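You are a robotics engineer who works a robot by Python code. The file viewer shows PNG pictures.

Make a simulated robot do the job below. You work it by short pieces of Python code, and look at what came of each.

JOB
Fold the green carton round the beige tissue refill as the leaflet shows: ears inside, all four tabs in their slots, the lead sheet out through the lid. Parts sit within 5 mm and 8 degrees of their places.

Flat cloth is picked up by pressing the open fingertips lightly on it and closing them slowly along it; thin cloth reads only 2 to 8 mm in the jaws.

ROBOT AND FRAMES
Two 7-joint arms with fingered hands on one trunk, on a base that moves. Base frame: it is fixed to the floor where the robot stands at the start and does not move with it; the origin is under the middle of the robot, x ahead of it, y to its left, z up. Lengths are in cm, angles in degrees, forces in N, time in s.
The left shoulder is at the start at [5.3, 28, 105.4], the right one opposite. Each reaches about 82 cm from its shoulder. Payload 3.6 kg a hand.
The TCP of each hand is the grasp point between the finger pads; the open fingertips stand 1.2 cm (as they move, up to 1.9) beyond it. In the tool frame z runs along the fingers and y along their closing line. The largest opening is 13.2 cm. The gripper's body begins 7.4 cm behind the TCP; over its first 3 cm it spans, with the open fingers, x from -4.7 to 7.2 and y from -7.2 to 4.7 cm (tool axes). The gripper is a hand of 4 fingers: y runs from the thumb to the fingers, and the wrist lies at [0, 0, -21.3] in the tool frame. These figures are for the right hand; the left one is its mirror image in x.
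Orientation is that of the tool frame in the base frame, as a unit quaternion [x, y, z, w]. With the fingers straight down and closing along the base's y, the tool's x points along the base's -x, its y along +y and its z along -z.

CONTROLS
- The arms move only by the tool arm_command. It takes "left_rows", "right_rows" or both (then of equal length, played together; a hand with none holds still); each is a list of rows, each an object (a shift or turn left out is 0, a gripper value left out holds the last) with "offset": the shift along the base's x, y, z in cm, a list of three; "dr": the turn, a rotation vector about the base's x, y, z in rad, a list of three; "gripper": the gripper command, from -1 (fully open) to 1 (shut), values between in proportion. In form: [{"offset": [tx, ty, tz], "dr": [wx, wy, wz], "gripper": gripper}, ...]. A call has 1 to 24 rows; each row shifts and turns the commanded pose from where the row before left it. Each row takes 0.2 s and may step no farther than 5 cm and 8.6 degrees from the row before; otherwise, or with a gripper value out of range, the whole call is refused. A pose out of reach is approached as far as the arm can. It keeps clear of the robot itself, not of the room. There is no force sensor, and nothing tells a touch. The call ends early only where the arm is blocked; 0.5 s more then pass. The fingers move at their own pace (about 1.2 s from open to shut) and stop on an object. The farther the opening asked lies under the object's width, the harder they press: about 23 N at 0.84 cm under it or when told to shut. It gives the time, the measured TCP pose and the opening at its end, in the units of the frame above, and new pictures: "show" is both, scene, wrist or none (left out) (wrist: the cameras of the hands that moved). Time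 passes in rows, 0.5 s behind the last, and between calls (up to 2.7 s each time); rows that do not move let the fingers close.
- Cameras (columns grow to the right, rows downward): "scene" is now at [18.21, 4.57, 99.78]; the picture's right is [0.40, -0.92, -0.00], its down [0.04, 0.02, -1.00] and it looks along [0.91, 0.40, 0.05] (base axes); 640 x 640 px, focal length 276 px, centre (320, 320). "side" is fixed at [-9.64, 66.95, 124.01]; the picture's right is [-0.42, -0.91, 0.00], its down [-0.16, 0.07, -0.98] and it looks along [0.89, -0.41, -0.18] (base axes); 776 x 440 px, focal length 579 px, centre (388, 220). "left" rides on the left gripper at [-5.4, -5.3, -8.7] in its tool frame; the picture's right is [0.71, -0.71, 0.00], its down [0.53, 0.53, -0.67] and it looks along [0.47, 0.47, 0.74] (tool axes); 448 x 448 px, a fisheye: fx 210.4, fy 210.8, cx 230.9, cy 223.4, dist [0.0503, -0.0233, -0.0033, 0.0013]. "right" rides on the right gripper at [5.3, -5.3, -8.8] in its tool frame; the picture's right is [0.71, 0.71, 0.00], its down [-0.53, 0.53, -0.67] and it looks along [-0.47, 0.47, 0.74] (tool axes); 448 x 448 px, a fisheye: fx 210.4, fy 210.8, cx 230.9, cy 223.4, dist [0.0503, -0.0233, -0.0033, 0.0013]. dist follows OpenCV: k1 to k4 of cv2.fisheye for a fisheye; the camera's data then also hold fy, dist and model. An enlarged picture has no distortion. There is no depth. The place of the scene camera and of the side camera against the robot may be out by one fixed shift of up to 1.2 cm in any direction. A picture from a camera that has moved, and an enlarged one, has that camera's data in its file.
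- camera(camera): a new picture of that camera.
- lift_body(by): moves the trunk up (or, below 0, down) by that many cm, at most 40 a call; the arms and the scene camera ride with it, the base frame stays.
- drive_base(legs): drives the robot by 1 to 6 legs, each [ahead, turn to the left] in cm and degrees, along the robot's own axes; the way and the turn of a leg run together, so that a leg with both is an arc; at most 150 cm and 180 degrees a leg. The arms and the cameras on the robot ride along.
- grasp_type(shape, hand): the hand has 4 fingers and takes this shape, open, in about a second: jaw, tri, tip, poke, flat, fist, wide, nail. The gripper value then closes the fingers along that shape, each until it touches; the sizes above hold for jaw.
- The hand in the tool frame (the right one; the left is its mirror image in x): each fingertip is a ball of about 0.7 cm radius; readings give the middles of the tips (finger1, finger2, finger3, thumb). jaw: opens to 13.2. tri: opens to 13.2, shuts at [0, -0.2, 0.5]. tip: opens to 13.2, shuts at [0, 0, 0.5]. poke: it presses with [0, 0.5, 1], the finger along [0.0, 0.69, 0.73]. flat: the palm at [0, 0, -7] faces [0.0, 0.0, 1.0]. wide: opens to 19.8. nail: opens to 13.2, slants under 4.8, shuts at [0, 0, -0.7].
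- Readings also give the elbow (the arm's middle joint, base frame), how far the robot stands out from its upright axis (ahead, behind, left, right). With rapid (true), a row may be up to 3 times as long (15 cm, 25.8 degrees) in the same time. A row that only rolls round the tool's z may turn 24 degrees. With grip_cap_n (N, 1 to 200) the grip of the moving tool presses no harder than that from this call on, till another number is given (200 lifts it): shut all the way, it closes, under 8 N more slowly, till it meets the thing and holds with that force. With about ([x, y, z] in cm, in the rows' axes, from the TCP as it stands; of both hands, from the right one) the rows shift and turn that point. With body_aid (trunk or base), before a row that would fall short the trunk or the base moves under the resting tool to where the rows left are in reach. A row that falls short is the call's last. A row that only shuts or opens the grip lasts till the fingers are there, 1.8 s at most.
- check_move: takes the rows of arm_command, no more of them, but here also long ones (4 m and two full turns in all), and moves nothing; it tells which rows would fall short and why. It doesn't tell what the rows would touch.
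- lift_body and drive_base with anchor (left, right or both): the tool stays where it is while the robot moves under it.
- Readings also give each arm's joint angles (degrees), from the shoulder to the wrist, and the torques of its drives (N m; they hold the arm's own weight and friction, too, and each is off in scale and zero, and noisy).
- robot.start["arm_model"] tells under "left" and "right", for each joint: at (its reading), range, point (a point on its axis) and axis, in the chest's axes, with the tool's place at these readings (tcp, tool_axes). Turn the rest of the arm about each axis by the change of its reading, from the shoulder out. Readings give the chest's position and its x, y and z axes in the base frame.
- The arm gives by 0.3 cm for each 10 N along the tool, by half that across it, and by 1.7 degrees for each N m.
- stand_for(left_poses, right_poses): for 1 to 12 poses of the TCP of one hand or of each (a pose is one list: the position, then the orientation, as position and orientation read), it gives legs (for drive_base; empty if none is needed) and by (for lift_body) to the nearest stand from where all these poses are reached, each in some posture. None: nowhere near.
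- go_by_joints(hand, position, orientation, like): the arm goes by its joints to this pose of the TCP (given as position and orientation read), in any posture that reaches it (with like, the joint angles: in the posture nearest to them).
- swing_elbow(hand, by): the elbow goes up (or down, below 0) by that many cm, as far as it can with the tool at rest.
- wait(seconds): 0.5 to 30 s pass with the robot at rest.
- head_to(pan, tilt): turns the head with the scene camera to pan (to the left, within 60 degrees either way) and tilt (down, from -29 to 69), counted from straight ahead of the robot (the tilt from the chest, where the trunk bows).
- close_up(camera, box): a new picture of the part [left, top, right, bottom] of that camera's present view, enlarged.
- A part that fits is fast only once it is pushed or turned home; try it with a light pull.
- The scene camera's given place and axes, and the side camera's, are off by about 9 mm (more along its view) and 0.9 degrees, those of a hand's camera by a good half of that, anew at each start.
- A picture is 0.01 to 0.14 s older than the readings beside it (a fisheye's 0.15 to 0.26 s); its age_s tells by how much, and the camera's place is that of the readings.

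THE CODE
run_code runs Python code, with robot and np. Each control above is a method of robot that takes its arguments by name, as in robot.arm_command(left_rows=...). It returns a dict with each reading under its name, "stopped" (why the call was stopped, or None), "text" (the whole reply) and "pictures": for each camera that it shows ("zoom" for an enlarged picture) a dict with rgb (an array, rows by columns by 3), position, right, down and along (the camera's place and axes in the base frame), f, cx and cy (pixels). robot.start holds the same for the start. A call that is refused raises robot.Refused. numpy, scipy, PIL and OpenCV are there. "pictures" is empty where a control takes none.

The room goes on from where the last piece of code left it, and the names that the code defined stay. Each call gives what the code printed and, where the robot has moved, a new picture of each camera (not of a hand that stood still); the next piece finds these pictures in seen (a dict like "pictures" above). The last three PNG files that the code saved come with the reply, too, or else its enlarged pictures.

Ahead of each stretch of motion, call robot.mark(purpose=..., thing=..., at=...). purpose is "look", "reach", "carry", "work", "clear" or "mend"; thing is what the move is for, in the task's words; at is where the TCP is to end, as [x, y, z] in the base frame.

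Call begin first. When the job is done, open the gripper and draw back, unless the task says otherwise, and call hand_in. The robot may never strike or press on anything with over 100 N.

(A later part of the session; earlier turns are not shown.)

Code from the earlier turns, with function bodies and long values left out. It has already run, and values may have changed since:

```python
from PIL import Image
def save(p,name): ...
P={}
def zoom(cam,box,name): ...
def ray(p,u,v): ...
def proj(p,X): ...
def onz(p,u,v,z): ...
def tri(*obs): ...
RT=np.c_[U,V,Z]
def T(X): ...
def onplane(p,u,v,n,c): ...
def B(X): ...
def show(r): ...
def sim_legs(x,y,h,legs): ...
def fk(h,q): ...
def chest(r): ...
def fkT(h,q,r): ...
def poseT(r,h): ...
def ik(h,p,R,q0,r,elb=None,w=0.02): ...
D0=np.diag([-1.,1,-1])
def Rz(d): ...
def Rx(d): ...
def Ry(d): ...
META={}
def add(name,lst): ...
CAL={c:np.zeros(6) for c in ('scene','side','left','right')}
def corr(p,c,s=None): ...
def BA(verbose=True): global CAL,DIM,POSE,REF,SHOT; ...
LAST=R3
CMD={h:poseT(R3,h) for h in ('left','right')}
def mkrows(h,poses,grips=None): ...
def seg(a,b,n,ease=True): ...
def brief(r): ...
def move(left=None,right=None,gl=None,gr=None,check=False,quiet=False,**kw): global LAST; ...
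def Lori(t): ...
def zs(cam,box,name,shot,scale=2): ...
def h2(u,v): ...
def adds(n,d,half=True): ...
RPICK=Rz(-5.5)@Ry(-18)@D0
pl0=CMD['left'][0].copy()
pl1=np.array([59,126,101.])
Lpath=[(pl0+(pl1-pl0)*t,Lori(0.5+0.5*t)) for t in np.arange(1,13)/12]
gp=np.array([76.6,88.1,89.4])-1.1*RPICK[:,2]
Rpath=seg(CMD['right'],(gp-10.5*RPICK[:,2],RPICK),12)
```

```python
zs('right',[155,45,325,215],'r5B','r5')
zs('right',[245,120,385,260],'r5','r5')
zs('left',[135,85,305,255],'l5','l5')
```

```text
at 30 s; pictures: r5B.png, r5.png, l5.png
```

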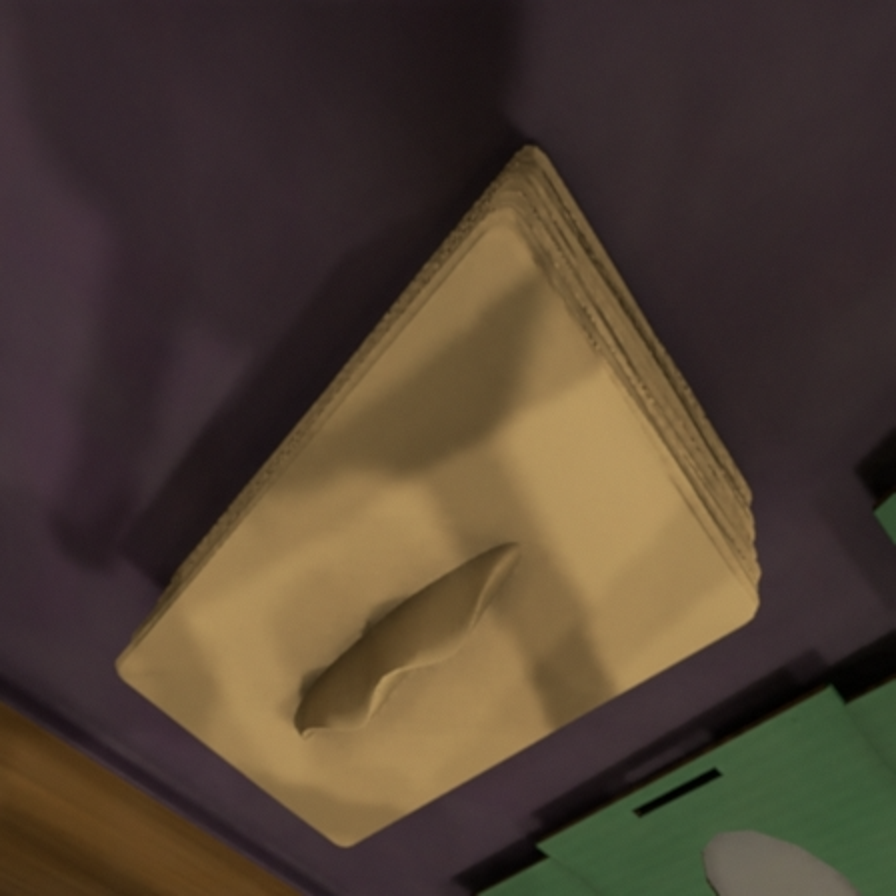

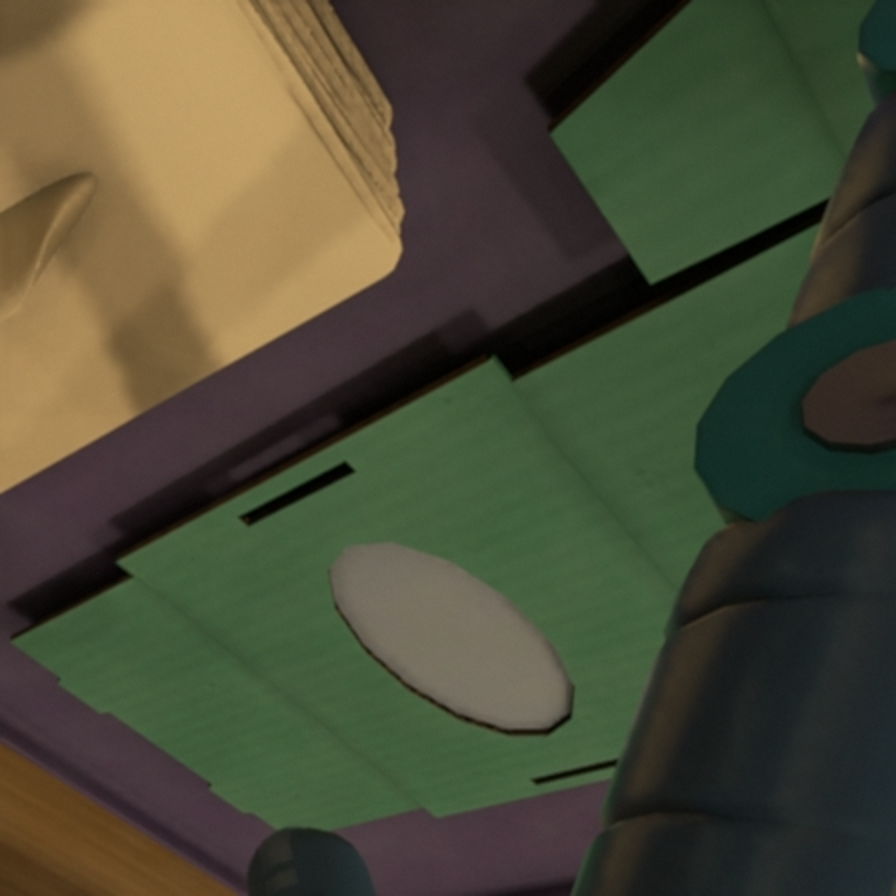

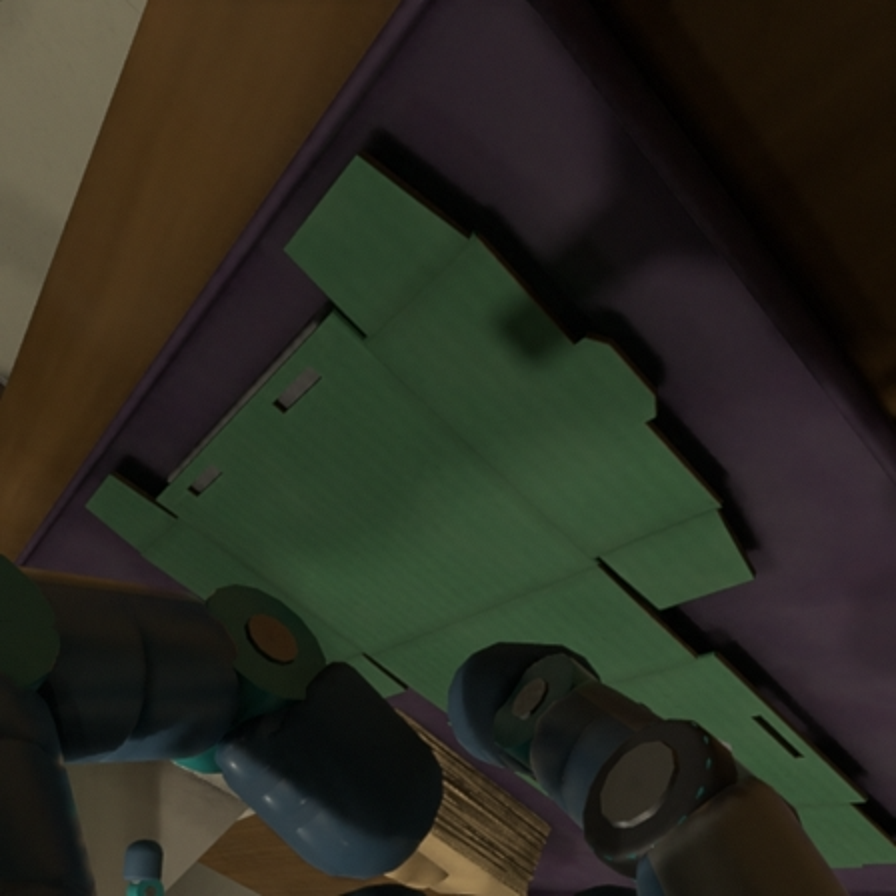

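```python
adds('r5B',dict(rTFR=(503,214),rTFL=(765,612),rTBL=(345,851),rTBR=(111,670),rBFR=(533,138),rBFL=(754,497),lNR=(832,686),lFR=(537,847)))
adds('r5',dict(eBRo=(551,134),eBRi=(650,285),lNR=(495,356),lFR=(117,562),fFR=(12,639),lFL=(437,817),kR=(514,380),qR1=(239,517),qR3=(355,471),qR4=(347,461)))
adds('l5',dict(eFLo=(357,155),eFLi=(285,248),bFL=(332,310),hFL=(365,338),wFL=(474,234),wBL=(719,507),eBLo=(754,578),eBLi=(660,609),lNL=(714,654),lFL=(865,801),bFR=(156,499),eFRi=(108,475),eFRo=(86,507)))
BA()
def PC(n): return corr(P[n],CAL[META[n][0]],SHOT.get(META[n][1]))
def rayT(n,u,v):
    o,d=ray(PC(n),u,v); return T(o),T(d)
def onzT(n,u,v,z): return T(onz(PC(n),u,v,z))
def triT(*obs):
    X,e=tri(*[(PC(n),u,v) for n,u,v in obs]); return T(X),e
def projT(n,X): return proj(PC(n),np.array(X,float)@RT.T)
for n,uv in [('s3',(225,229)),('s3',(226,261)),('s3',(622,252)),('s3',(620,282)),('s3',(139,243)),('s3',(139,234))]:
    o,d=rayT(n,*uv); print([o+d*(uu-o[0])/d[0] for uu in (53,55.2,55.6)])
print('block corner bottom',triT(('s3',226,263),('c3L',298,470)), 'top',triT(('s3',225,229),('c3L',282,441)))
print('block R bottom',triT(('s3',620,283),('c3R',224,516)), 'top',triT(('s3',622,251),('c3R',222,486)))
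print('lead',triT(('s2',428,115),('c3B',334,238)),triT(('s2',462,82),('c3B',352,166)),triT(('s2',422,168),('c3B',323,328),('r5B',*h2(520,545))))
```

```text
out eFRi c3R [ 0.74 -3.98]
  out lFL r3 [-4.08 -1.46]
  out rTFL r3B [-5.42  6.14]
  out rTFR r5B [-4.32 -2.14]
  out bBL c3L [ 3.19 -4.54]
cost 53.555936880465055
scene [ 0.42  0.7  -0.77 -0.84  0.25  0.51] [0.22 0.19 0.25 0.13 0.16 0.16]
side [ 0.19  0.46 -0.5  -0.41 -0.75 -0.47] [0.41 0.3  0.44 0.13 0.2  0.14]
left [-0.07 -0.05 -0.83  0.19 -0.11  0.15] [0.17 0.2  0.24 0.24 0.21 0.2 ]
right [-0.22  0.14  0.58 -0.3  -0.01  0.22] [0.2  0.22 0.21 0.17 0.17 0.19]
pose [ 60.81 107.05  87.77  -1.17] [0.14 0.16 0.21 0.17]
refill [76.8  88.33 91.11 -5.46 13.88  8.74  4.76] [0.18 0.19 0.22 0.3  0.14 0.07 0.09]
{'eFo': [-7.78, 12.14], 'eFi': [-7.76, 8.23], 'eBo': [7.82, 12.14], 'eBi': [7.85, 8.22], 'fF': [26.49, 7.62], 'lN': [10.66, 8.41], 'lF': [21.17, 8.42], 'bF': [-5.91, 7.72], 'bB': [5.12, 7.69], 'wF': [-4.85, 13.03], 'wB': [4.85, 13.03], 'hF': [-4.91, 7.76], 'hB': [4.83, 7.76], 'k': [10.62, 7.63], 's1': [-4.95, 5.36], 'q1': [17.47, 7.83], 't1': [1.43, 13.07], 's2': [-4.96, 2.68], 'q2': [17.44, 7.41], 't2': [0.93, 13.83], 's3': [-5.4, 2.66], 'q3': [14.45, 7.42], 't3': [-0.9, 13.87], 's4': [-5.4, 5.37], 'q4': [14.45, 7.85], 't4': [-1.43, 13.04], 'g1': [26.82, 5.05], 'g2': [26.84, 2.96]}
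[array([ 53.  , 112.47,  88.18]), array([ 55.2 , 113.84,  87.37]), array([ 55.6 , 114.09,  87.22])]
[array([ 53.  , 112.52,  87.15]), array([ 55.2 , 113.9 ,  86.31]), array([ 55.6 , 114.15,  86.16])]
[array([53.  , 99.8 , 87.99]), array([ 55.2 , 100.88,  87.17]), array([ 55.6 , 101.08,  87.02])]
[array([53.  , 99.92, 87.03]), array([ 55.2 , 101.01,  86.19]), array([ 55.6 , 101.2 ,  86.04])]
[array([ 53.  , 115.31,  87.61]), array([ 55.2 , 116.75,  86.78]), array([ 55.6 , 117.01,  86.63])]
[array([ 53.  , 115.28,  87.9 ]), array([ 55.2 , 116.72,  87.08]), array([ 55.6 , 116.98,  86.93])]
block corner bottom (array([ 54.83, 113.59,  86.38]), [0.07, 0.07]) top (array([ 54.94, 113.68,  87.46]), [0.0, 0.0])
block R bottom (array([ 54.54, 100.66,  86.42]), [0.02, 0.02]) top (array([ 54.82, 100.71,  87.34]), [0.01, 0.01])
lead (array([74.38, 88.89, 92.82]), [0.09, 0.09]) (array([77.27, 88.55, 93.26]), [0.02, 0.02]) (array([72.81, 88.69, 91.24]), [0.05, 0.05, 0.03])
at 30 s; pictures: none, as the robot has not moved
```

```python
RPICK=Rz(-5.46)@Ry(-18)@D0
PIN=np.array([76.8,88.33,89.5]); gp=PIN-1.1*RPICK[:,2]
Rpath=seg(CMD['right'],(gp,RPICK),7)
move(None,Rpath,check=True)
RPL=Rz(90-1.17+5.46)@RPICK
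robot.mark(purpose='reach',thing='tissue refill',at=list(B(gp)))
r=move(None,Rpath,gr=[-0.72])
r=move(None,[CMD['right']],gr=[1],grip_cap_n=9)
print(r['right_fingertips'])
```

```text
every row is in reach
right fingertips at the last pose, as now bent (base frame): [[102.8, 43.6, 88.7], [114.7, 44.0, 90.3], [117.5, 33.1, 94.5], [106.3, 32.1, 90.3]]
t 32.1 stopped None chest z 134.96
left [ 58.93 125.88 100.99] err [-0.07 -0.12 -0.01] [-0.02  0.08 -0.14] w 0.0 elbow [ 33.91 148.2  128.86] j [36.7, 72.6, -54.2, 98.0, -74.6, 60.7, 108.6]
right [76.54 88.29 90.72] err [ 0.08 -0.07  0.17] [-0.03 -0.12  0.09] w 11.16 elbow [ 52.1   70.38 124.2 ] j [70.8, 6.2, -92.0, 41.8, 68.1, -55.0, -22.5]
t 34.2 stopped None chest z 134.96
left [ 58.94 125.87 100.98] err [-0.06 -0.13 -0.02] [-0.02  0.08 -0.14] w 0.0 elbow [ 33.91 148.2  128.86] j [36.7, 72.6, -54.2, 98.0, -74.6, 60.7, 108.6]
right [76.54 88.27 90.75] err [ 0.08 -0.1   0.2 ] [-0.12 -0.25  0.08] w 8.19 elbow [ 52.1   70.38 124.2 ] j [70.8, 6.2, -92.1, 41.9, 68.1, -55.1, -22.3]
[[8.67, -0.07, -0.34], [0.09, 4.54, 0.47], [-8.61, 0.0, -0.22], [-0.01, -5.04, 0.5]]
at 34 s; pictures: scene, right, side
```

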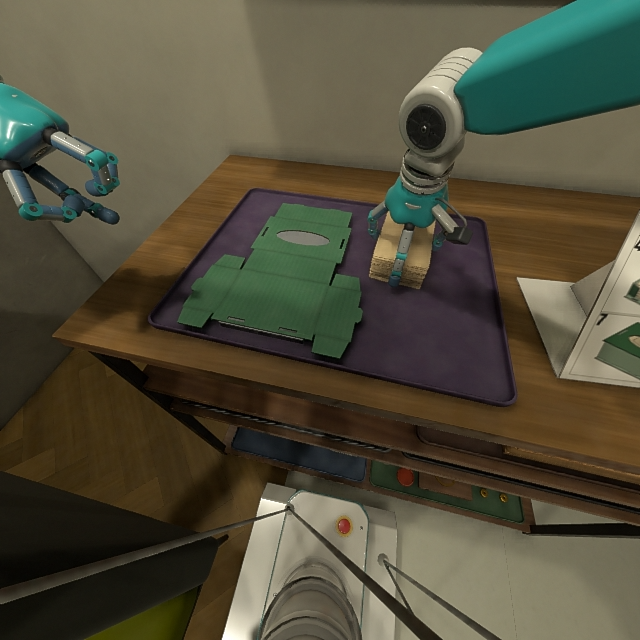

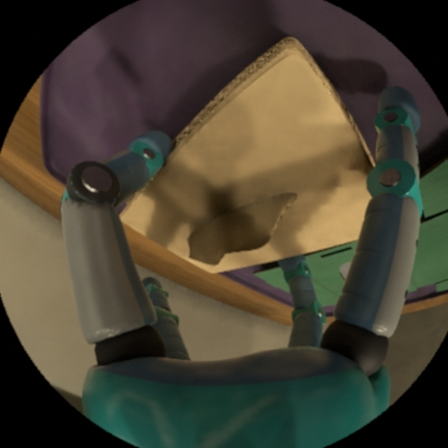

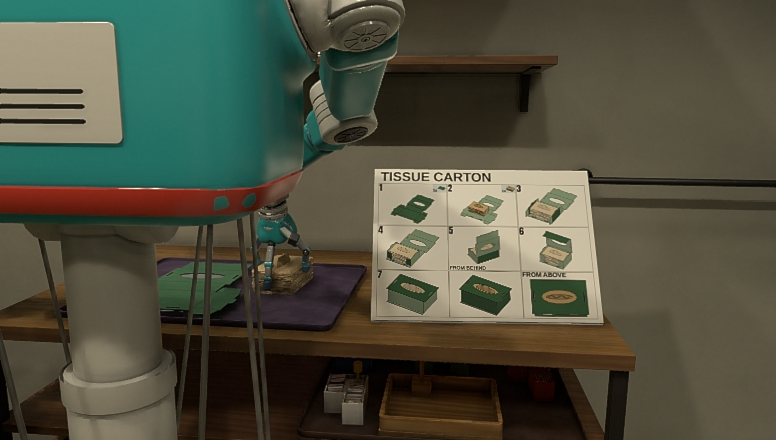

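```python
from PIL import ImageDraw
def zc(cam,X,half,name,scale=None):
    """zoom centred on table-frame point X; half = half width in source pixels"""
    p=corr(robot.camera(camera=cam)['pictures'][cam],CAL[cam]); u,v=proj(p,B(X)); H,W=p['rgb'].shape[:2]; hv=half*H/W
    u=np.clip(u,half,W-half); v=np.clip(v,hv,H-hv)
    return zs(cam,[u-half,v-hv,u+half,v+hv],name,name,scale or (2 if cam in('left','right') else 1))
def overlay(name,lines,out=None,scale=None,pts=None,col=(255,40,40)):
    p=P[name]; scale=scale or (2 if META[name][0] in('left','right') else 1)
    im=Image.fromarray(p['rgb']); im=im.resize((im.width*scale,im.height*scale),Image.BICUBIC); d=ImageDraw.Draw(im)
    for L in lines:
        uv=(projT(name,np.array(L))+0.5)*scale-0.5; d.line([tuple(x) for x in uv],fill=col,width=1)
    for X,rad in (pts or []):
        u,v=(projT(name,X)+0.5)*scale-0.5; q=PC(name); rr=rad*q['f']/((B(X)-q['position'])@q['along'])*scale; d.ellipse([u-rr,v-rr,u+rr,v+rr],outline=(255,255,0))
    im.save((out or name)+'.png')
def boxlines(c,R,dims):
    l,w,h=dims; V_=[c+R@np.array([sa*l/2,sb*w/2,-sz*h]) for sz in (0,1) for sa,sb in ((-1,-1),(1,-1),(1,1),(-1,1))]
    return [V_[:4]+V_[:1],V_[4:]+V_[4:5]]+[[V_[i],V_[i+4]] for i in range(4)]
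def tips(r,h):
    p,R=poseT(r,h); return [p+R@np.array(t) for t in r[h+'_fingertips']]
zc('scene',[76.8,88.3,90],55,'a'); zc('side',[76.8,88.3,90],65,'b')
for n in 'ab': overlay(n,boxlines(REF[:3],Rz(REF[3]),REF[4:]),pts=[(t,0.7) for t in tips(LAST,'right')])
```

```text
at 34 s; pictures: a.png, b.png
```

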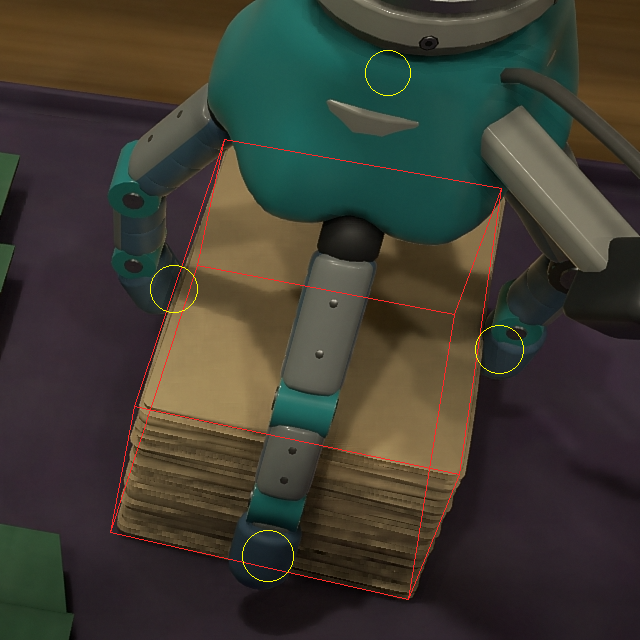

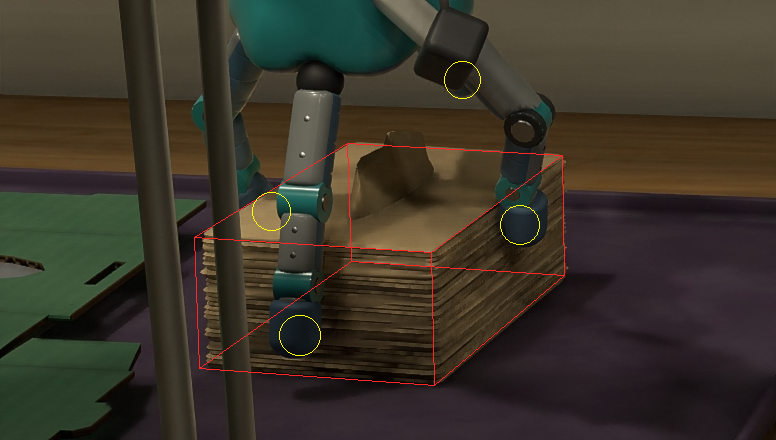

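```python
c0=np.array([76.8,88.13,86.35]); p0,R0=CMD['right']; p0=p0.copy(); dyaw=90-1.17+5.46
c1=np.array([60.81,107.05,87.77])
def carry(t,h):
    c=c0+(c1-c0)*np.array([t,t,0])+[0,0,h]; Rr=Rz(dyaw*t); return (c+Rr@(p0-c0),Rr@R0)
path=[carry(0,0.6),carry(0,2.0),carry(0.02,3.5)]
ts=np.linspace(0.02,1,15)[1:]; s=(ts-0.02)/0.98; s=0.6*s+0.4*(3*s*s-2*s**3)
for t in 0.02+0.98*s: path.append(carry(t,4.4 if t<0.85 else 3.8))
path+=[carry(1,2.8),carry(1,2.1)]
move(None,path,check=True)
robot.mark(purpose='carry',thing='tissue refill',at=list(B(carry(1,1.42)[0])))
r=move(None,path); print(r['right_fingertips'])
zc('scene',[60.8,107,90],75,'a'); zc('left',[60.8,107,89],60,'b'); zc('side',[60.8,103,90],65,'c')
```

```text
every row is in reach
right fingertips at the last pose, as now bent (base frame): [[101.5, 54.8, 90.4], [102.0, 64.5, 92.4], [110.1, 69.0, 95.7], [110.2, 59.5, 92.4]]
t 38.5 stopped None chest z 135.03
left [ 58.93 125.88 100.98] err [-0.07 -0.12 -0.02] [-0.02  0.08 -0.14] w 0.0 elbow [ 33.91 148.2  128.86] j [36.7, 72.6, -54.3, 97.9, -74.6, 60.7, 108.5]
right [ 60.62 106.67  92.86] err [ 0.01 -0.03  0.21] [-0.09  0.34  0.07] w 8.17 elbow [ 50.51  75.29 124.63] j [72.8, -3.4, -90.1, 52.0, 85.0, -51.3, -108.3]
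[[8.01, -0.02, 0.19], [0.09, 4.54, 0.47], [-7.98, 0.0, 0.29], [-0.01, -5.04, 0.5]]
at 38 s; pictures: scene, right, side, a.png, b.png, c.png
```

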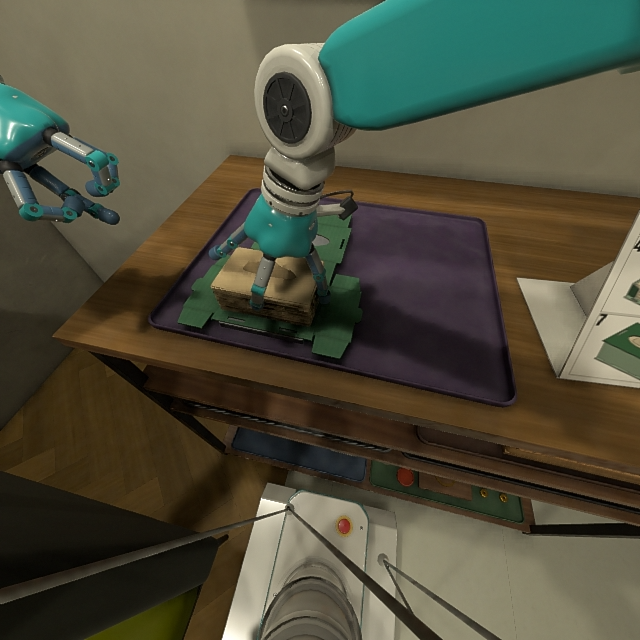

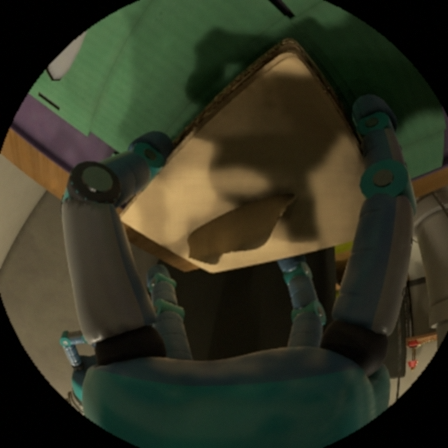

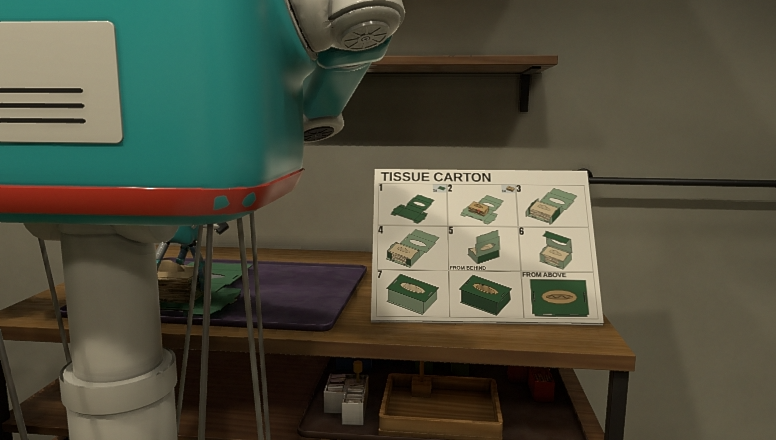

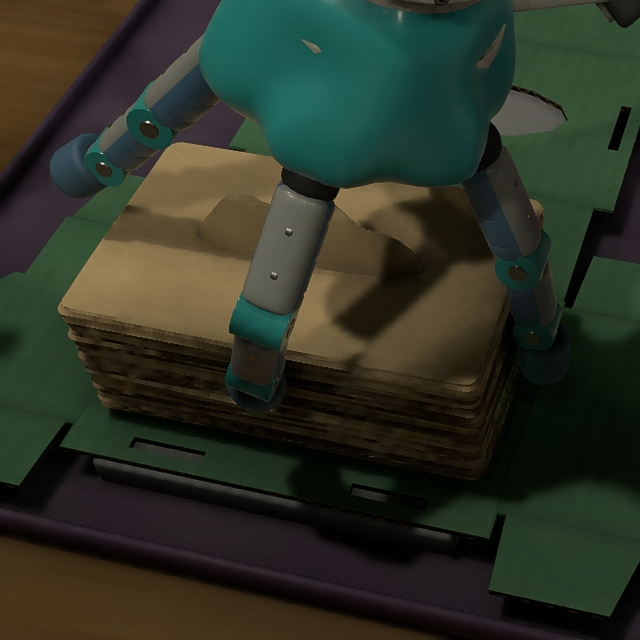

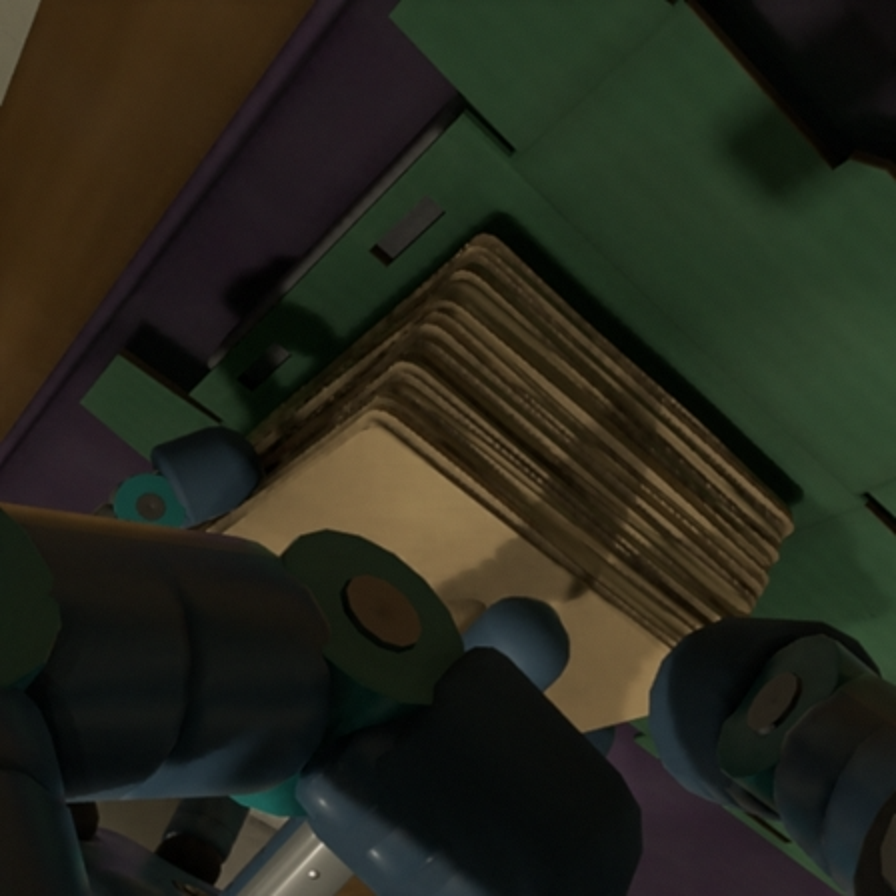

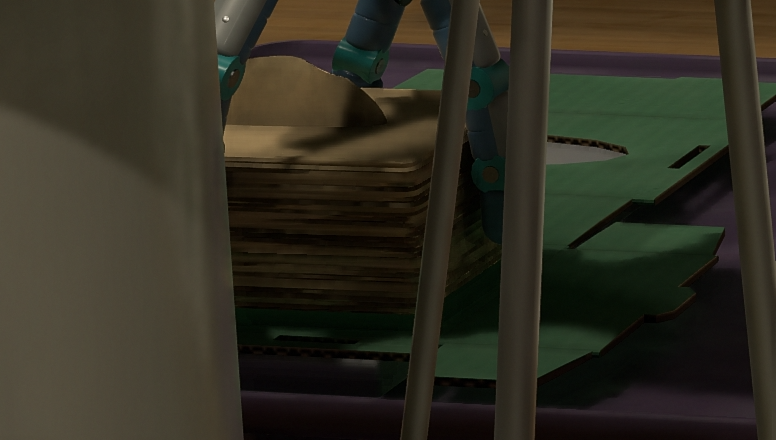

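```python
CP=POSE.copy()
def C(a,b,z=0): return CP[:3]+Rz(CP[3])@np.array([a,b,z])
def gam(name,g=0.6):
    P[name]=dict(P[name]); P[name].setdefault('raw',P[name]['rgb']); P[name]['rgb']=(255*(P[name]['raw']/255.)**g).astype(np.uint8)
flat=[[C(-5.91,7.72),C(-5.91,-7.72),C(5.12,-7.72),C(5.12,7.72),C(-5.91,7.72)]]+[[C(-4.95,s*5.36),C(-4.95,s*2.67),C(-5.4,s*2.67),C(-5.4,s*5.36),C(-4.95,s*5.36)] for s in (1,-1)]+[[C(-4.9,s*7.75),C(-7.77,s*8.22),C(-7.77,s*12.13),C(-4.85,s*13.03),C(4.85,s*13.03),C(7.82,s*12.13),C(7.82,s*8.22),C(4.85,s*7.75)] for s in (1,-1)]
for n in 'abc':
    gam(n); overlay(n,flat+boxlines(C(0,0,0.68+4.76),Rz(CP[3]+90),REF[4:]))
```

```text
at 38 s; pictures: a.png, b.png, c.png
```

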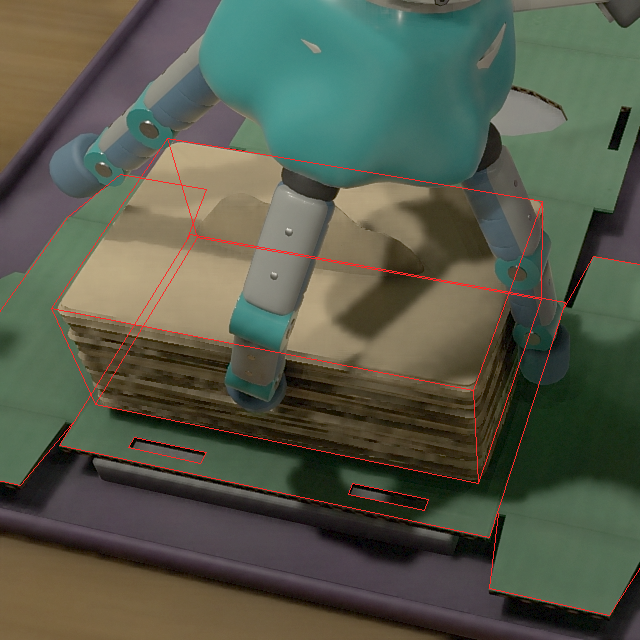

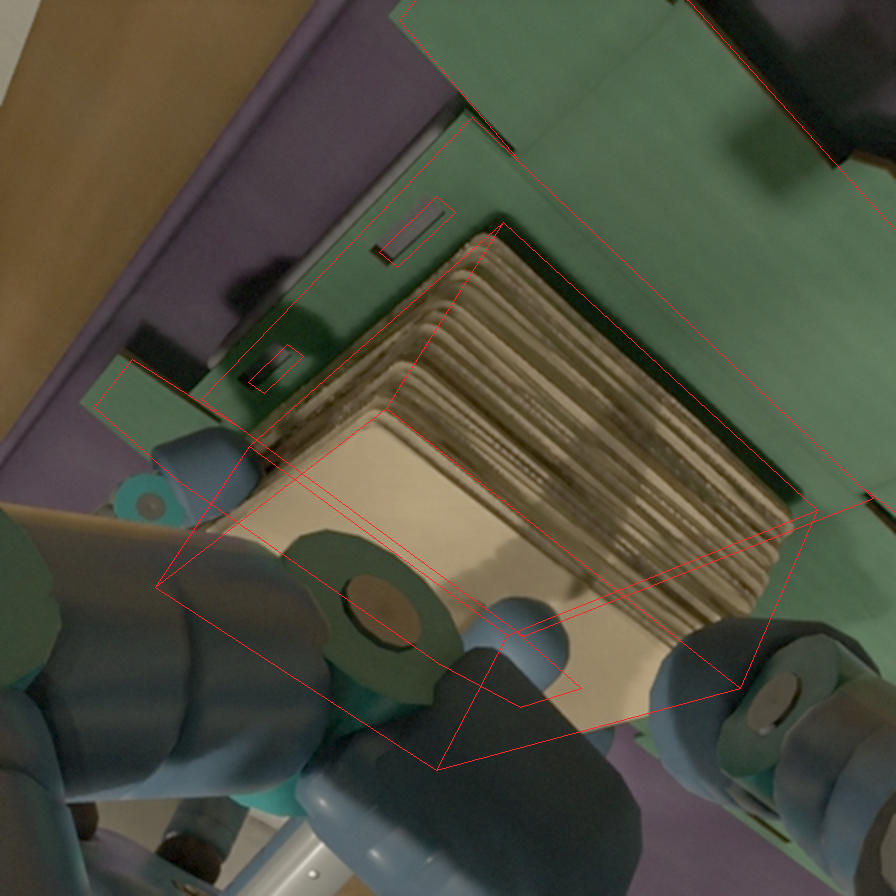

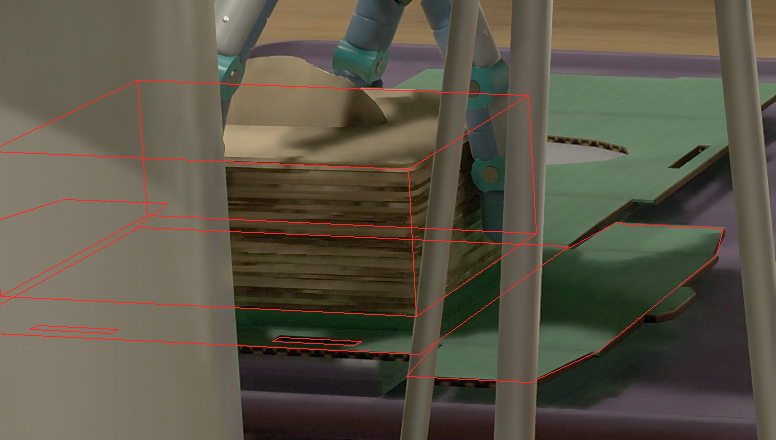

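```python
r=move(None,seg(CMD['right'],carry(1,1.38),3))
robot.mark(purpose='clear',thing='tissue refill',at=list(B([60.5,96,101])))
r=move(None,[CMD['right']],gr=[-0.7]); print(r['right_fingertips'])
p,R=CMD['right']
RPOKE={'right':Rz(CP[3])@Rx(30)@D0,'left':Rz(CP[3])@Rx(-30)@Rz(180)@D0}
up=seg((p,R),(p+np.array([0,-1.0,6.5]),R),4,ease=False)
up[0]=(p+np.array([0,-0.1,0.9]),R); up[1]=(p+np.array([0,-0.3,2.6]),R); up[2]=(p+np.array([0,-0.6,4.6]),R)
path=up+seg(up[-1],(C(0,-17,10),RPOKE['right']),14)
move(None,path,check=True)
r=move(None,path)
zc('scene',[59,126,103],70,'a'); overlay('a',[],pts=[(t,0.7) for t in tips(r,'left')])
zc('scene',[60.8,107,90],85,'b'); gam('b'); overlay('b',flat+boxlines(C(0,0,4.76),Rz(CP[3]+90),REF[4:]))
```

```text
t 39.6 stopped None chest z 134.69
left [ 58.92 125.87 101.  ] err [-0.08 -0.13  0.  ] [-0.02  0.08 -0.14] w 0.0 elbow [ 34.16 147.73 128.46] j [36.8, 72.9, -54.1, 98.3, -74.5, 60.9, 108.7]
right [ 60.62 106.64  92.28] err [ 0.02 -0.06  0.35] [-0.02  0.01  0.12] w 8.18 elbow [ 50.57  75.67 124.36] j [73.5, -3.4, -92.1, 51.9, 86.6, -49.9, -108.1]
t 41.3 stopped None chest z 134.68
left [ 58.94 125.87 100.99] err [-0.06 -0.13 -0.01] [-0.02  0.08 -0.14] w 0.0 elbow [ 34.16 147.73 128.46] j [36.8, 72.9, -54.1, 98.3, -74.5, 60.9, 108.7]
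right [ 60.58 106.44  92.13] err [-0.03 -0.26  0.2 ] [-0.    0.27  0.16] w 11.25 elbow [ 50.37  75.6  124.41] j [73.4, -3.6, -92.1, 51.7, 86.7, -50.0, -108.4]
[[9.6, 0.01, -1.0], [0.05, 6.15, 0.56], [-9.35, 0.01, -0.71], [0.06, -6.34, 0.49]]
every row is in reach
right fingertips at the last pose, as now bent (base frame): [[88.9, 52.2, 98.8], [100.3, 52.5, 100.6], [105.2, 42.5, 98.6], [94.7, 43.2, 94.4]]
t 45.4 stopped None chest z 134.71
left [ 58.93 125.86 101.01] err [-0.07 -0.14  0.01] [-0.02  0.08 -0.14] w 0.0 elbow [ 34.16 147.73 128.46] j [36.8, 72.9, -54.1, 98.2, -74.5, 60.9, 108.7]
right [60.41 90.05 97.96] err [-0.05 -0.    0.19] [ 0.08 -0.08  0.17] w 11.25 elbow [ 51.42  53.54 126.79] j [65.9, 37.2, -86.3, 97.1, 79.6, -42.1, -16.4]
at 45 s; pictures: scene, right, side, a.png, b.png
```

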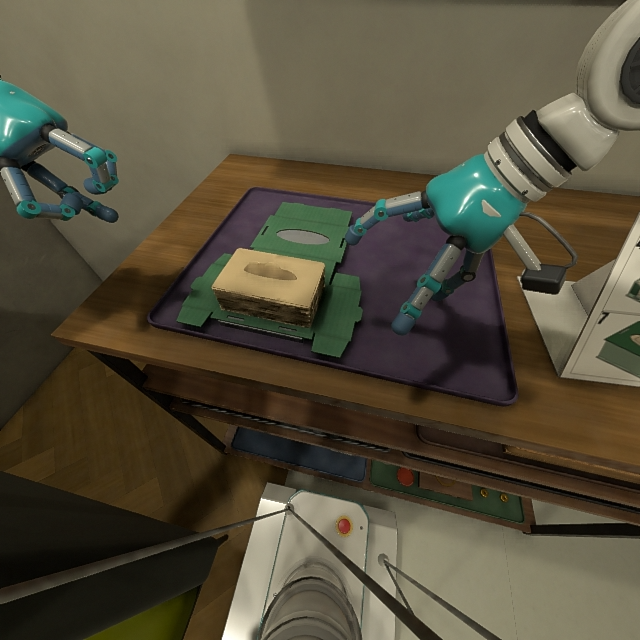

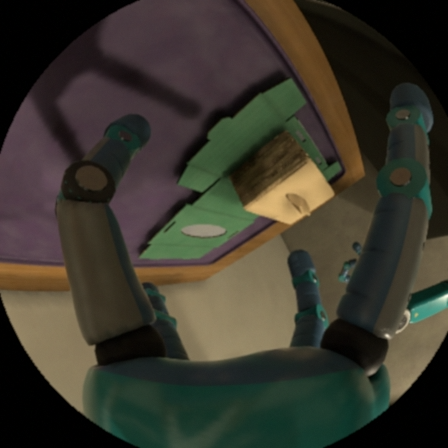

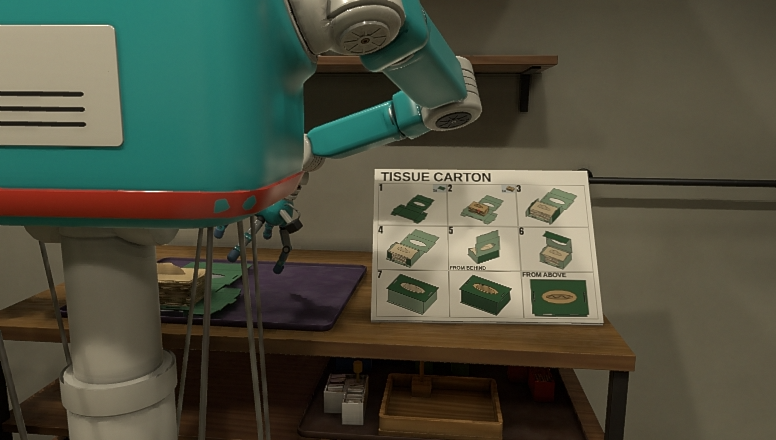

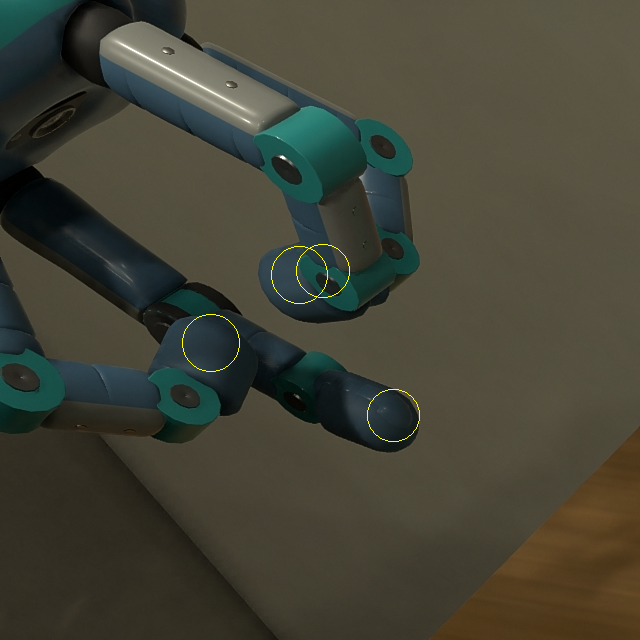

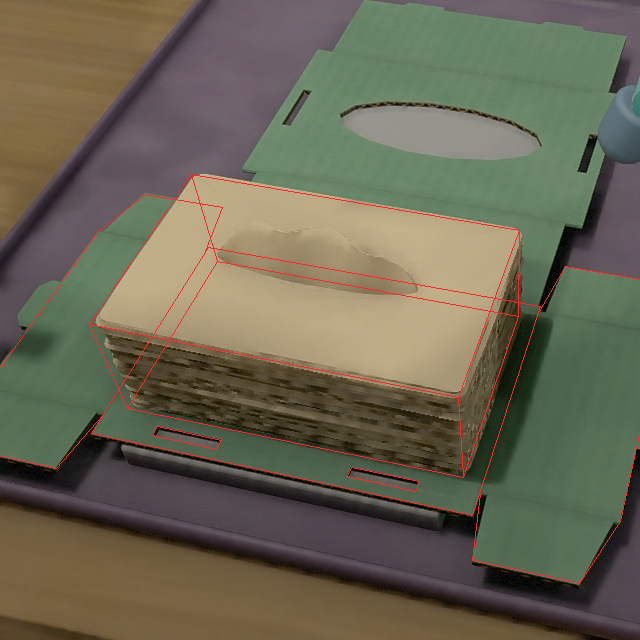

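```python
p,R=poseT(LAST,'left')
def intool(n,u,v,x,p,R):
    o,d=rayT(n,u,v); o=R.T@(o-p); d=R.T@d; return o+d*(x-o[0])/d[0]
print(R[:,0])
print('tip',intool('a',388,418,0,p,R),'dist joint',intool('a',293,402,-0.75,p,R),'mid joint',intool('a',166,320,-0.9,p,R),'base',intool('a',20,200,0,p,R))
print('f2 tip joint',intool('a',328,282,-0.75,p,R),intool('a',394,250,-0.75,p,R),'f2 knuckles',intool('a',285,170,-0.9,p,R),intool('a',384,147,-0.9,p,R))
print('rim',triT(('c3L',40,488),('s3',5,256)))
for uv in [(10,245),(100,118),(175,25)]: print([onzT('c3L',*uv,z) for z in (87.0,87.4)])
print('rim l5',[onzT('l5',*h2(620,105),z) for z in (87.0,87.4)],[onzT('l5',*h2(830,395),z) for z in (87.0,87.4)])
print('front rim',[onzT('c3L',300,538,z) for z in (87.0,87.4)],[onzT('s3',300,268,z) for z in (87.0,87.4)])
r=robot.grasp_type(shape='poke',hand='right'); LAST=r; print(r['right_fingertips'],r['left_fingertips'])
zc('right',C(0,-11,0),75,'b'); gam('b',0.7); overlay('b',flat+boxlines(C(0,0,4.76),Rz(CP[3]+90),REF[4:]),pts=[(tips(r,'right')[3],0.7)])
```

```text
[ 1. -0. -0.]
tip [ 0.   -0.21  0.56] dist joint [-0.75 -1.5  -0.95] mid joint [-0.9  -2.22 -3.77] base [ 0.   -3.86 -7.29]
f2 tip joint [-0.75  3.61 -2.21] [-0.75  6.31 -1.84] f2 knuckles [-0.9   5.83 -4.02] [-0.9   8.83 -3.15]
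rim (array([ 52.35, 119.18,  87.23]), [0.1, 0.1])
[array([ 59.92, 124.56,  87.  ]), array([ 59.61, 124.18,  87.4 ])]
[array([ 65.32, 124.78,  87.  ]), array([ 64.94, 124.4 ,  87.4 ])]
[array([ 69.85, 124.68,  87.  ]), array([ 69.42, 124.3 ,  87.4 ])]
rim l5 [array([ 56.52, 124.38,  87.  ]), array([ 56.45, 124.61,  87.4 ])] [array([ 64.67, 124.12,  87.  ]), array([ 64.43, 124.36,  87.4 ])]
front rim [array([ 52.57, 112.21,  87.  ]), array([ 52.35, 111.98,  87.4 ])] [array([ 53.08, 110.19,  87.  ]), array([ 52.04, 109.57,  87.4 ])]
[[1.78, 0.0, -2.53], [0.04, 1.79, -2.61], [-1.63, 0.06, -2.63], [0.01, 0.25, 0.4]] [[-1.9, 0.01, -2.75], [-0.01, 1.94, -2.73], [1.9, 0.01, -2.68], [0.01, 0.05, 0.59]]
at 47 s; pictures: scene, right, side, b.png
```

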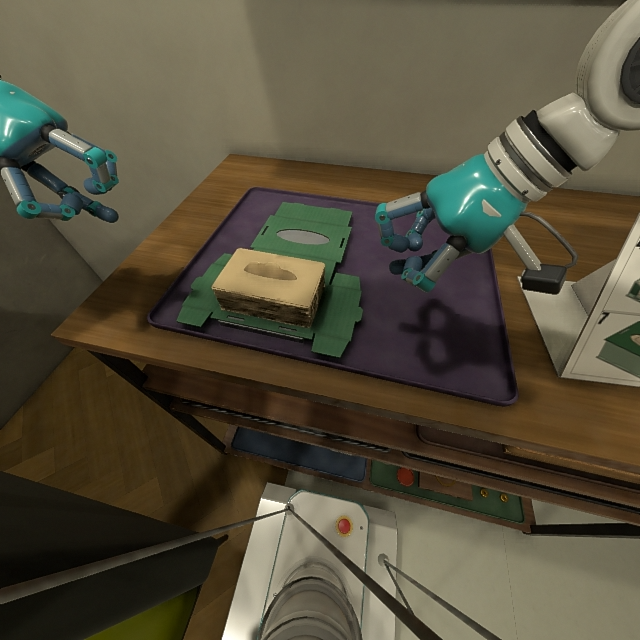

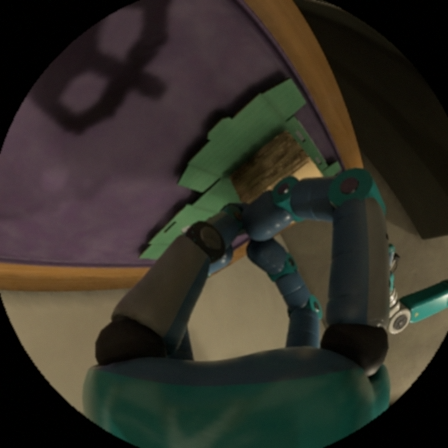

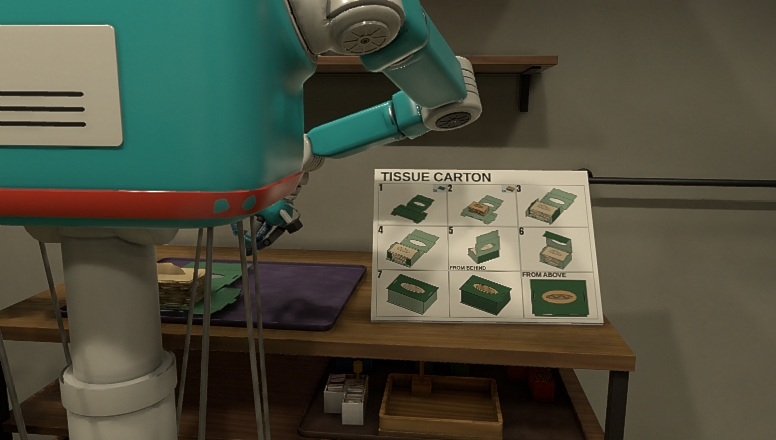

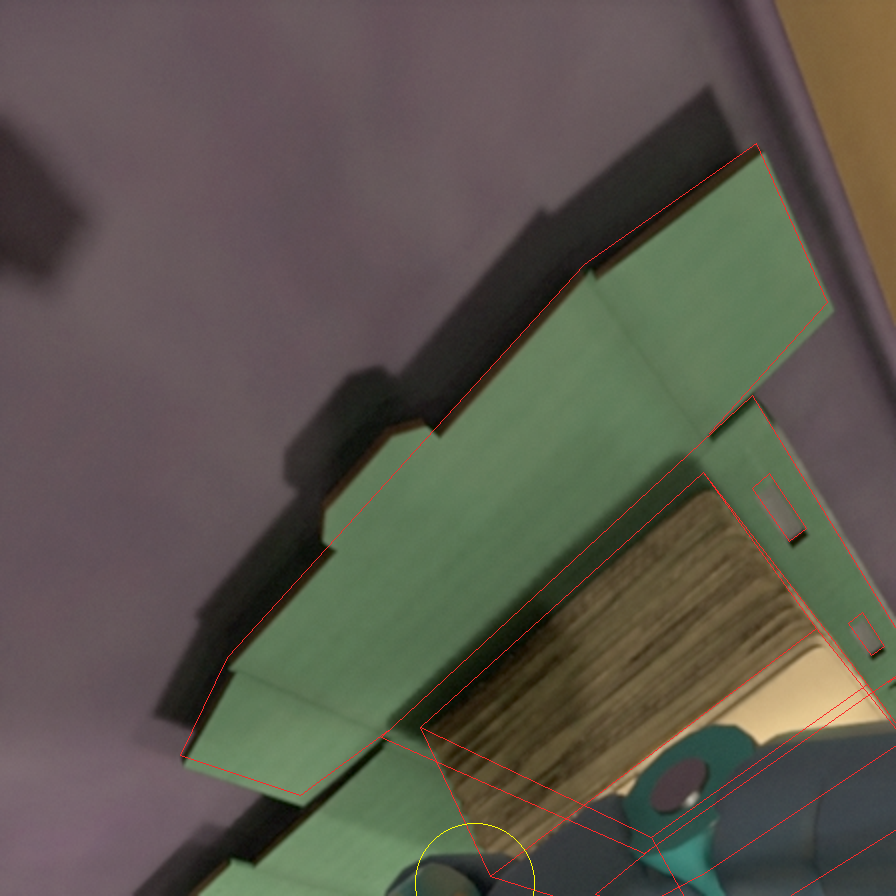

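```python
P['r6']=P['b']; META['r6']=('right','r6')
adds('r6',dict(eFRo=(763,153),eFRi=(834,309),wFR=(589,271),wBR=(228,666),eBRo=(185,765),eBRi=(303,806),hBR=(383,738),bFR=(753,396),hFR=(707,434),tR4=(441,436),tR1=(336,550)))
BA(); CP=POSE.copy()
TIP=np.array([0,0.1,0.5])
SG={'left':1,'right':-1}
def pori(h,tilt,yaw=0): return Rz(CP[3]+yaw)@(Rx(tilt)@D0 if h=='right' else Rx(-tilt)@Rz(180)@D0)
BIAS={'left':np.array([-0.06,-0.13,0.0]),'right':np.array([0,-0.04,0.19])}
def tp(h,X,R): return (np.array(X,float)-R@TIP-BIAS[h],R)
def side(h,a,b,z,tilt=15,yaw=0): return tp(h,C(a,SG[h]*b,z),pori(h,tilt,yaw))
paths={}
for h in SG:
    mid=side(h,0,15.1,2.0); paths[h]=seg(CMD[h],mid,7,ease=False)+[side(h,0,15.0,0.9),side(h,0,15.0,0.1),side(h,0,15.0,-0.35)]
move(paths['left'],paths['right'],check=True)
robot.mark(purpose='reach',thing="carton's side walls",at=list(B(paths['right'][-1][0])))
r=move(paths['left'],paths['right'])
def Cinv(X): return Rz(-CP[3])@(np.array(X)-CP[:3])
for h in SG: print(h,Cinv(tips(r,h)[3]))
def flatlines():
    return [[C(-5.91,7.72),C(-5.91,-7.72),C(5.12,-7.72),C(5.12,7.72),C(-5.91,7.72)]]+[[C(-4.9,s*7.75),C(-7.77,s*8.22),C(-7.77,s*12.13),C(-4.85,s*13.03),C(-1.43,s*13.03),C(-0.92,s*13.85),C(0.92,s*13.85),C(1.43,s*13.03),C(4.85,s*13.03),C(7.82,s*12.13),C(7.82,s*8.22),C(4.85,s*7.75)] for s in (1,-1)]
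zc('side',C(0,-14,0),65,'a'); gam('a'); overlay('a',flatlines(),pts=[(tips(r,'right')[3],0.7)])
zc('left',C(0,14,0),55,'b'); gam('b'); overlay('b',flatlines(),pts=[(tips(r,'left')[3],0.7)])
zc('scene',C(0,0,0),125,'c'); gam('c'); overlay('c',flatlines(),pts=[(tips(r,h)[3],0.7) for h in SG],scale=2)
```

```text
Traceback (most recent call last):
  File "code32", line 4, in <module>
    BA(); CP=POSE.copy()
    ~~^^
  File "code19", line 61, in BA
    s=least_squares(f,x0,loss='soft_l1'); CAL,SHOT,POSE,DIM,REF=unpack(s.x)
  File "code19", line 47, in f
    cal,sh,pose,dim,ref=unpack(x); X=pts(pose,dim,ref); e=[]; PC={n:corr(P[n],cal[META[n][0]],sh[META[n][1]]) for n in META}
                                                                                              ~~^^^^^^^^^^^^
KeyError: 'a'
at 47 s; pictures: none, as the robot has not moved
```

```python
for n in 'abc': META.pop(n,None)
BA(); CP=POSE.copy()
TIP=np.array([0,0.1,0.5])
SG={'left':1,'right':-1}
def pori(h,tilt,yaw=0): return Rz(CP[3]+yaw)@(Rx(tilt)@D0 if h=='right' else Rx(-tilt)@Rz(180)@D0)
BIAS={'left':np.array([-0.06,-0.13,0.0]),'right':np.array([0,-0.04,0.19])}
def tp(h,X,R): return (np.array(X,float)-R@TIP-BIAS[h],R)
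def side(h,a,b,z,tilt=15,yaw=0): return tp(h,C(a,SG[h]*b,z),pori(h,tilt,yaw))
paths={}
for h in SG:
    mid=side(h,0,15.1,2.0); paths[h]=seg(CMD[h],mid,7,ease=False)+[side(h,0,15.0,0.9),side(h,0,15.0,0.1),side(h,0,15.0,-0.3)]
move(paths['left'],paths['right'],check=True)
robot.mark(purpose='reach',thing="carton's side walls",at=list(B(paths['right'][-1][0])))
r=move(paths['left'],paths['right'])
def Cinv(X): return Rz(-CP[3])@(np.array(X)-CP[:3])
for h in SG: print(h,Cinv(tips(r,h)[3]))
def flatlines():
    return [[C(-5.91,7.72),C(-5.91,-7.72),C(5.12,-7.72),C(5.12,7.72),C(-5.91,7.72)]]+[[C(-4.9,s*7.75),C(-7.77,s*8.22),C(-7.77,s*12.13),C(-4.85,s*13.03),C(-1.43,s*13.03),C(-0.92,s*13.85),C(0.92,s*13.85),C(1.43,s*13.03),C(4.85,s*13.03),C(7.82,s*12.13),C(7.82,s*8.22),C(4.85,s*7.75)] for s in (1,-1)]
zc('side',C(0,-14,0),65,'a'); gam('a'); overlay('a',flatlines(),pts=[(tips(r,'right')[3],0.7)])
zc('left',C(0,14,0),55,'b'); gam('b'); overlay('b',flatlines(),pts=[(tips(r,'left')[3],0.7)])
zc('scene',C(0,0,0),125,'c'); gam('c'); overlay('c',flatlines(),pts=[(tips(r,h)[3],0.7) for h in SG],scale=2)
```

```text
out lFL r3 [-3.97 -1.37]
  out rTFL r3B [-5.57  6.32]
  out rTFR r5B [-4.13 -1.98]
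  out rBFL c3B [1.16 3.3 ]
  out bBL c3L [ 3.27 -4.56]
  out hFR r6 [2.97 2.69]
cost 62.91324885279731
scene [ 0.47  0.67 -0.82 -0.86  0.28  0.55] [0.2  0.17 0.2  0.13 0.16 0.16]
side [ 0.15  0.44 -0.58 -0.41 -0.68 -0.45] [0.41 0.26 0.41 0.13 0.2  0.14]
left [-0.07 -0.   -0.78  0.21 -0.12  0.22] [0.16 0.18 0.2  0.23 0.22 0.2 ]
right [-0.34  0.03  0.53 -0.35 -0.    0.37] [0.18 0.18 0.16 0.16 0.16 0.18]
pose [ 60.82 106.96  87.8   -1.24] [0.13 0.15 0.16 0.16]
refill [76.77 88.22 91.15 -5.54 13.86  8.73  4.77] [0.17 0.18 0.17 0.3  0.14 0.07 0.09]
{'eFo': [-7.78, 12.14], 'eFi': [-7.77, 8.23], 'eBo': [7.82, 12.14], 'eBi': [7.85, 8.22], 'fF': [26.48, 7.62], 'lN': [10.66, 8.41], 'lF': [21.17, 8.43], 'bF': [-5.91, 7.73], 'bB': [5.13, 7.69], 'wF': [-4.86, 13.04], 'wB': [4.86, 13.04], 'hF': [-4.91, 7.78], 'hB': [4.87, 7.77], 'k': [10.63, 7.63], 's1': [-4.95, 5.36], 'q1': [17.47, 7.84], 't1': [1.44, 13.07], 's2': [-4.96, 2.68], 'q2': [17.45, 7.41], 't2': [0.93, 13.84], 's3': [-5.39, 2.66], 'q3': [14.45, 7.42], 't3': [-0.9, 13.87], 's4': [-5.4, 5.37], 'q4': [14.45, 7.85], 't4': [-1.43, 13.04], 'g1': [26.82, 5.05], 'g2': [26.84, 2.96]}
every row is in reach
left fingertips at the last pose, as now bent (base frame): [[112.9, 76.9, 90.5], [113.5, 74.3, 91.0], [116.1, 74.9, 90.5], [114.1, 75.2, 87.4]]
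right fingertips at the last pose, as now bent (base frame): [[96.4, 49.5, 90.5], [98.8, 50.0, 91.0], [99.4, 47.7, 90.5], [98.5, 49.5, 87.7]]
t 49.5 stopped None chest z 134.71
left [ 60.96 122.34  87.96] err [-0.25  0.02  0.01] [ 0.19  0.03 -0.  ] w 0.0 elbow [ 39.69 141.79 121.63] j [40.9, 53.4, -67.2, 84.5, -100.0, 57.5, 120.8]
right [60.41 91.71 87.87] err [-0.08 -0.07  0.11] [-0.03  0.24  0.03] w 0.0 elbow [ 51.8   62.14 122.62] j [64.3, 19.8, -93.0, 76.4, 74.1, -49.1, -14.3]
left [-0.19 15.18 -0.4 ]
right [ -0.06 -15.17  -0.41]
at 49 s; pictures: scene, right, left, side, a.png, b.png, c.png
```

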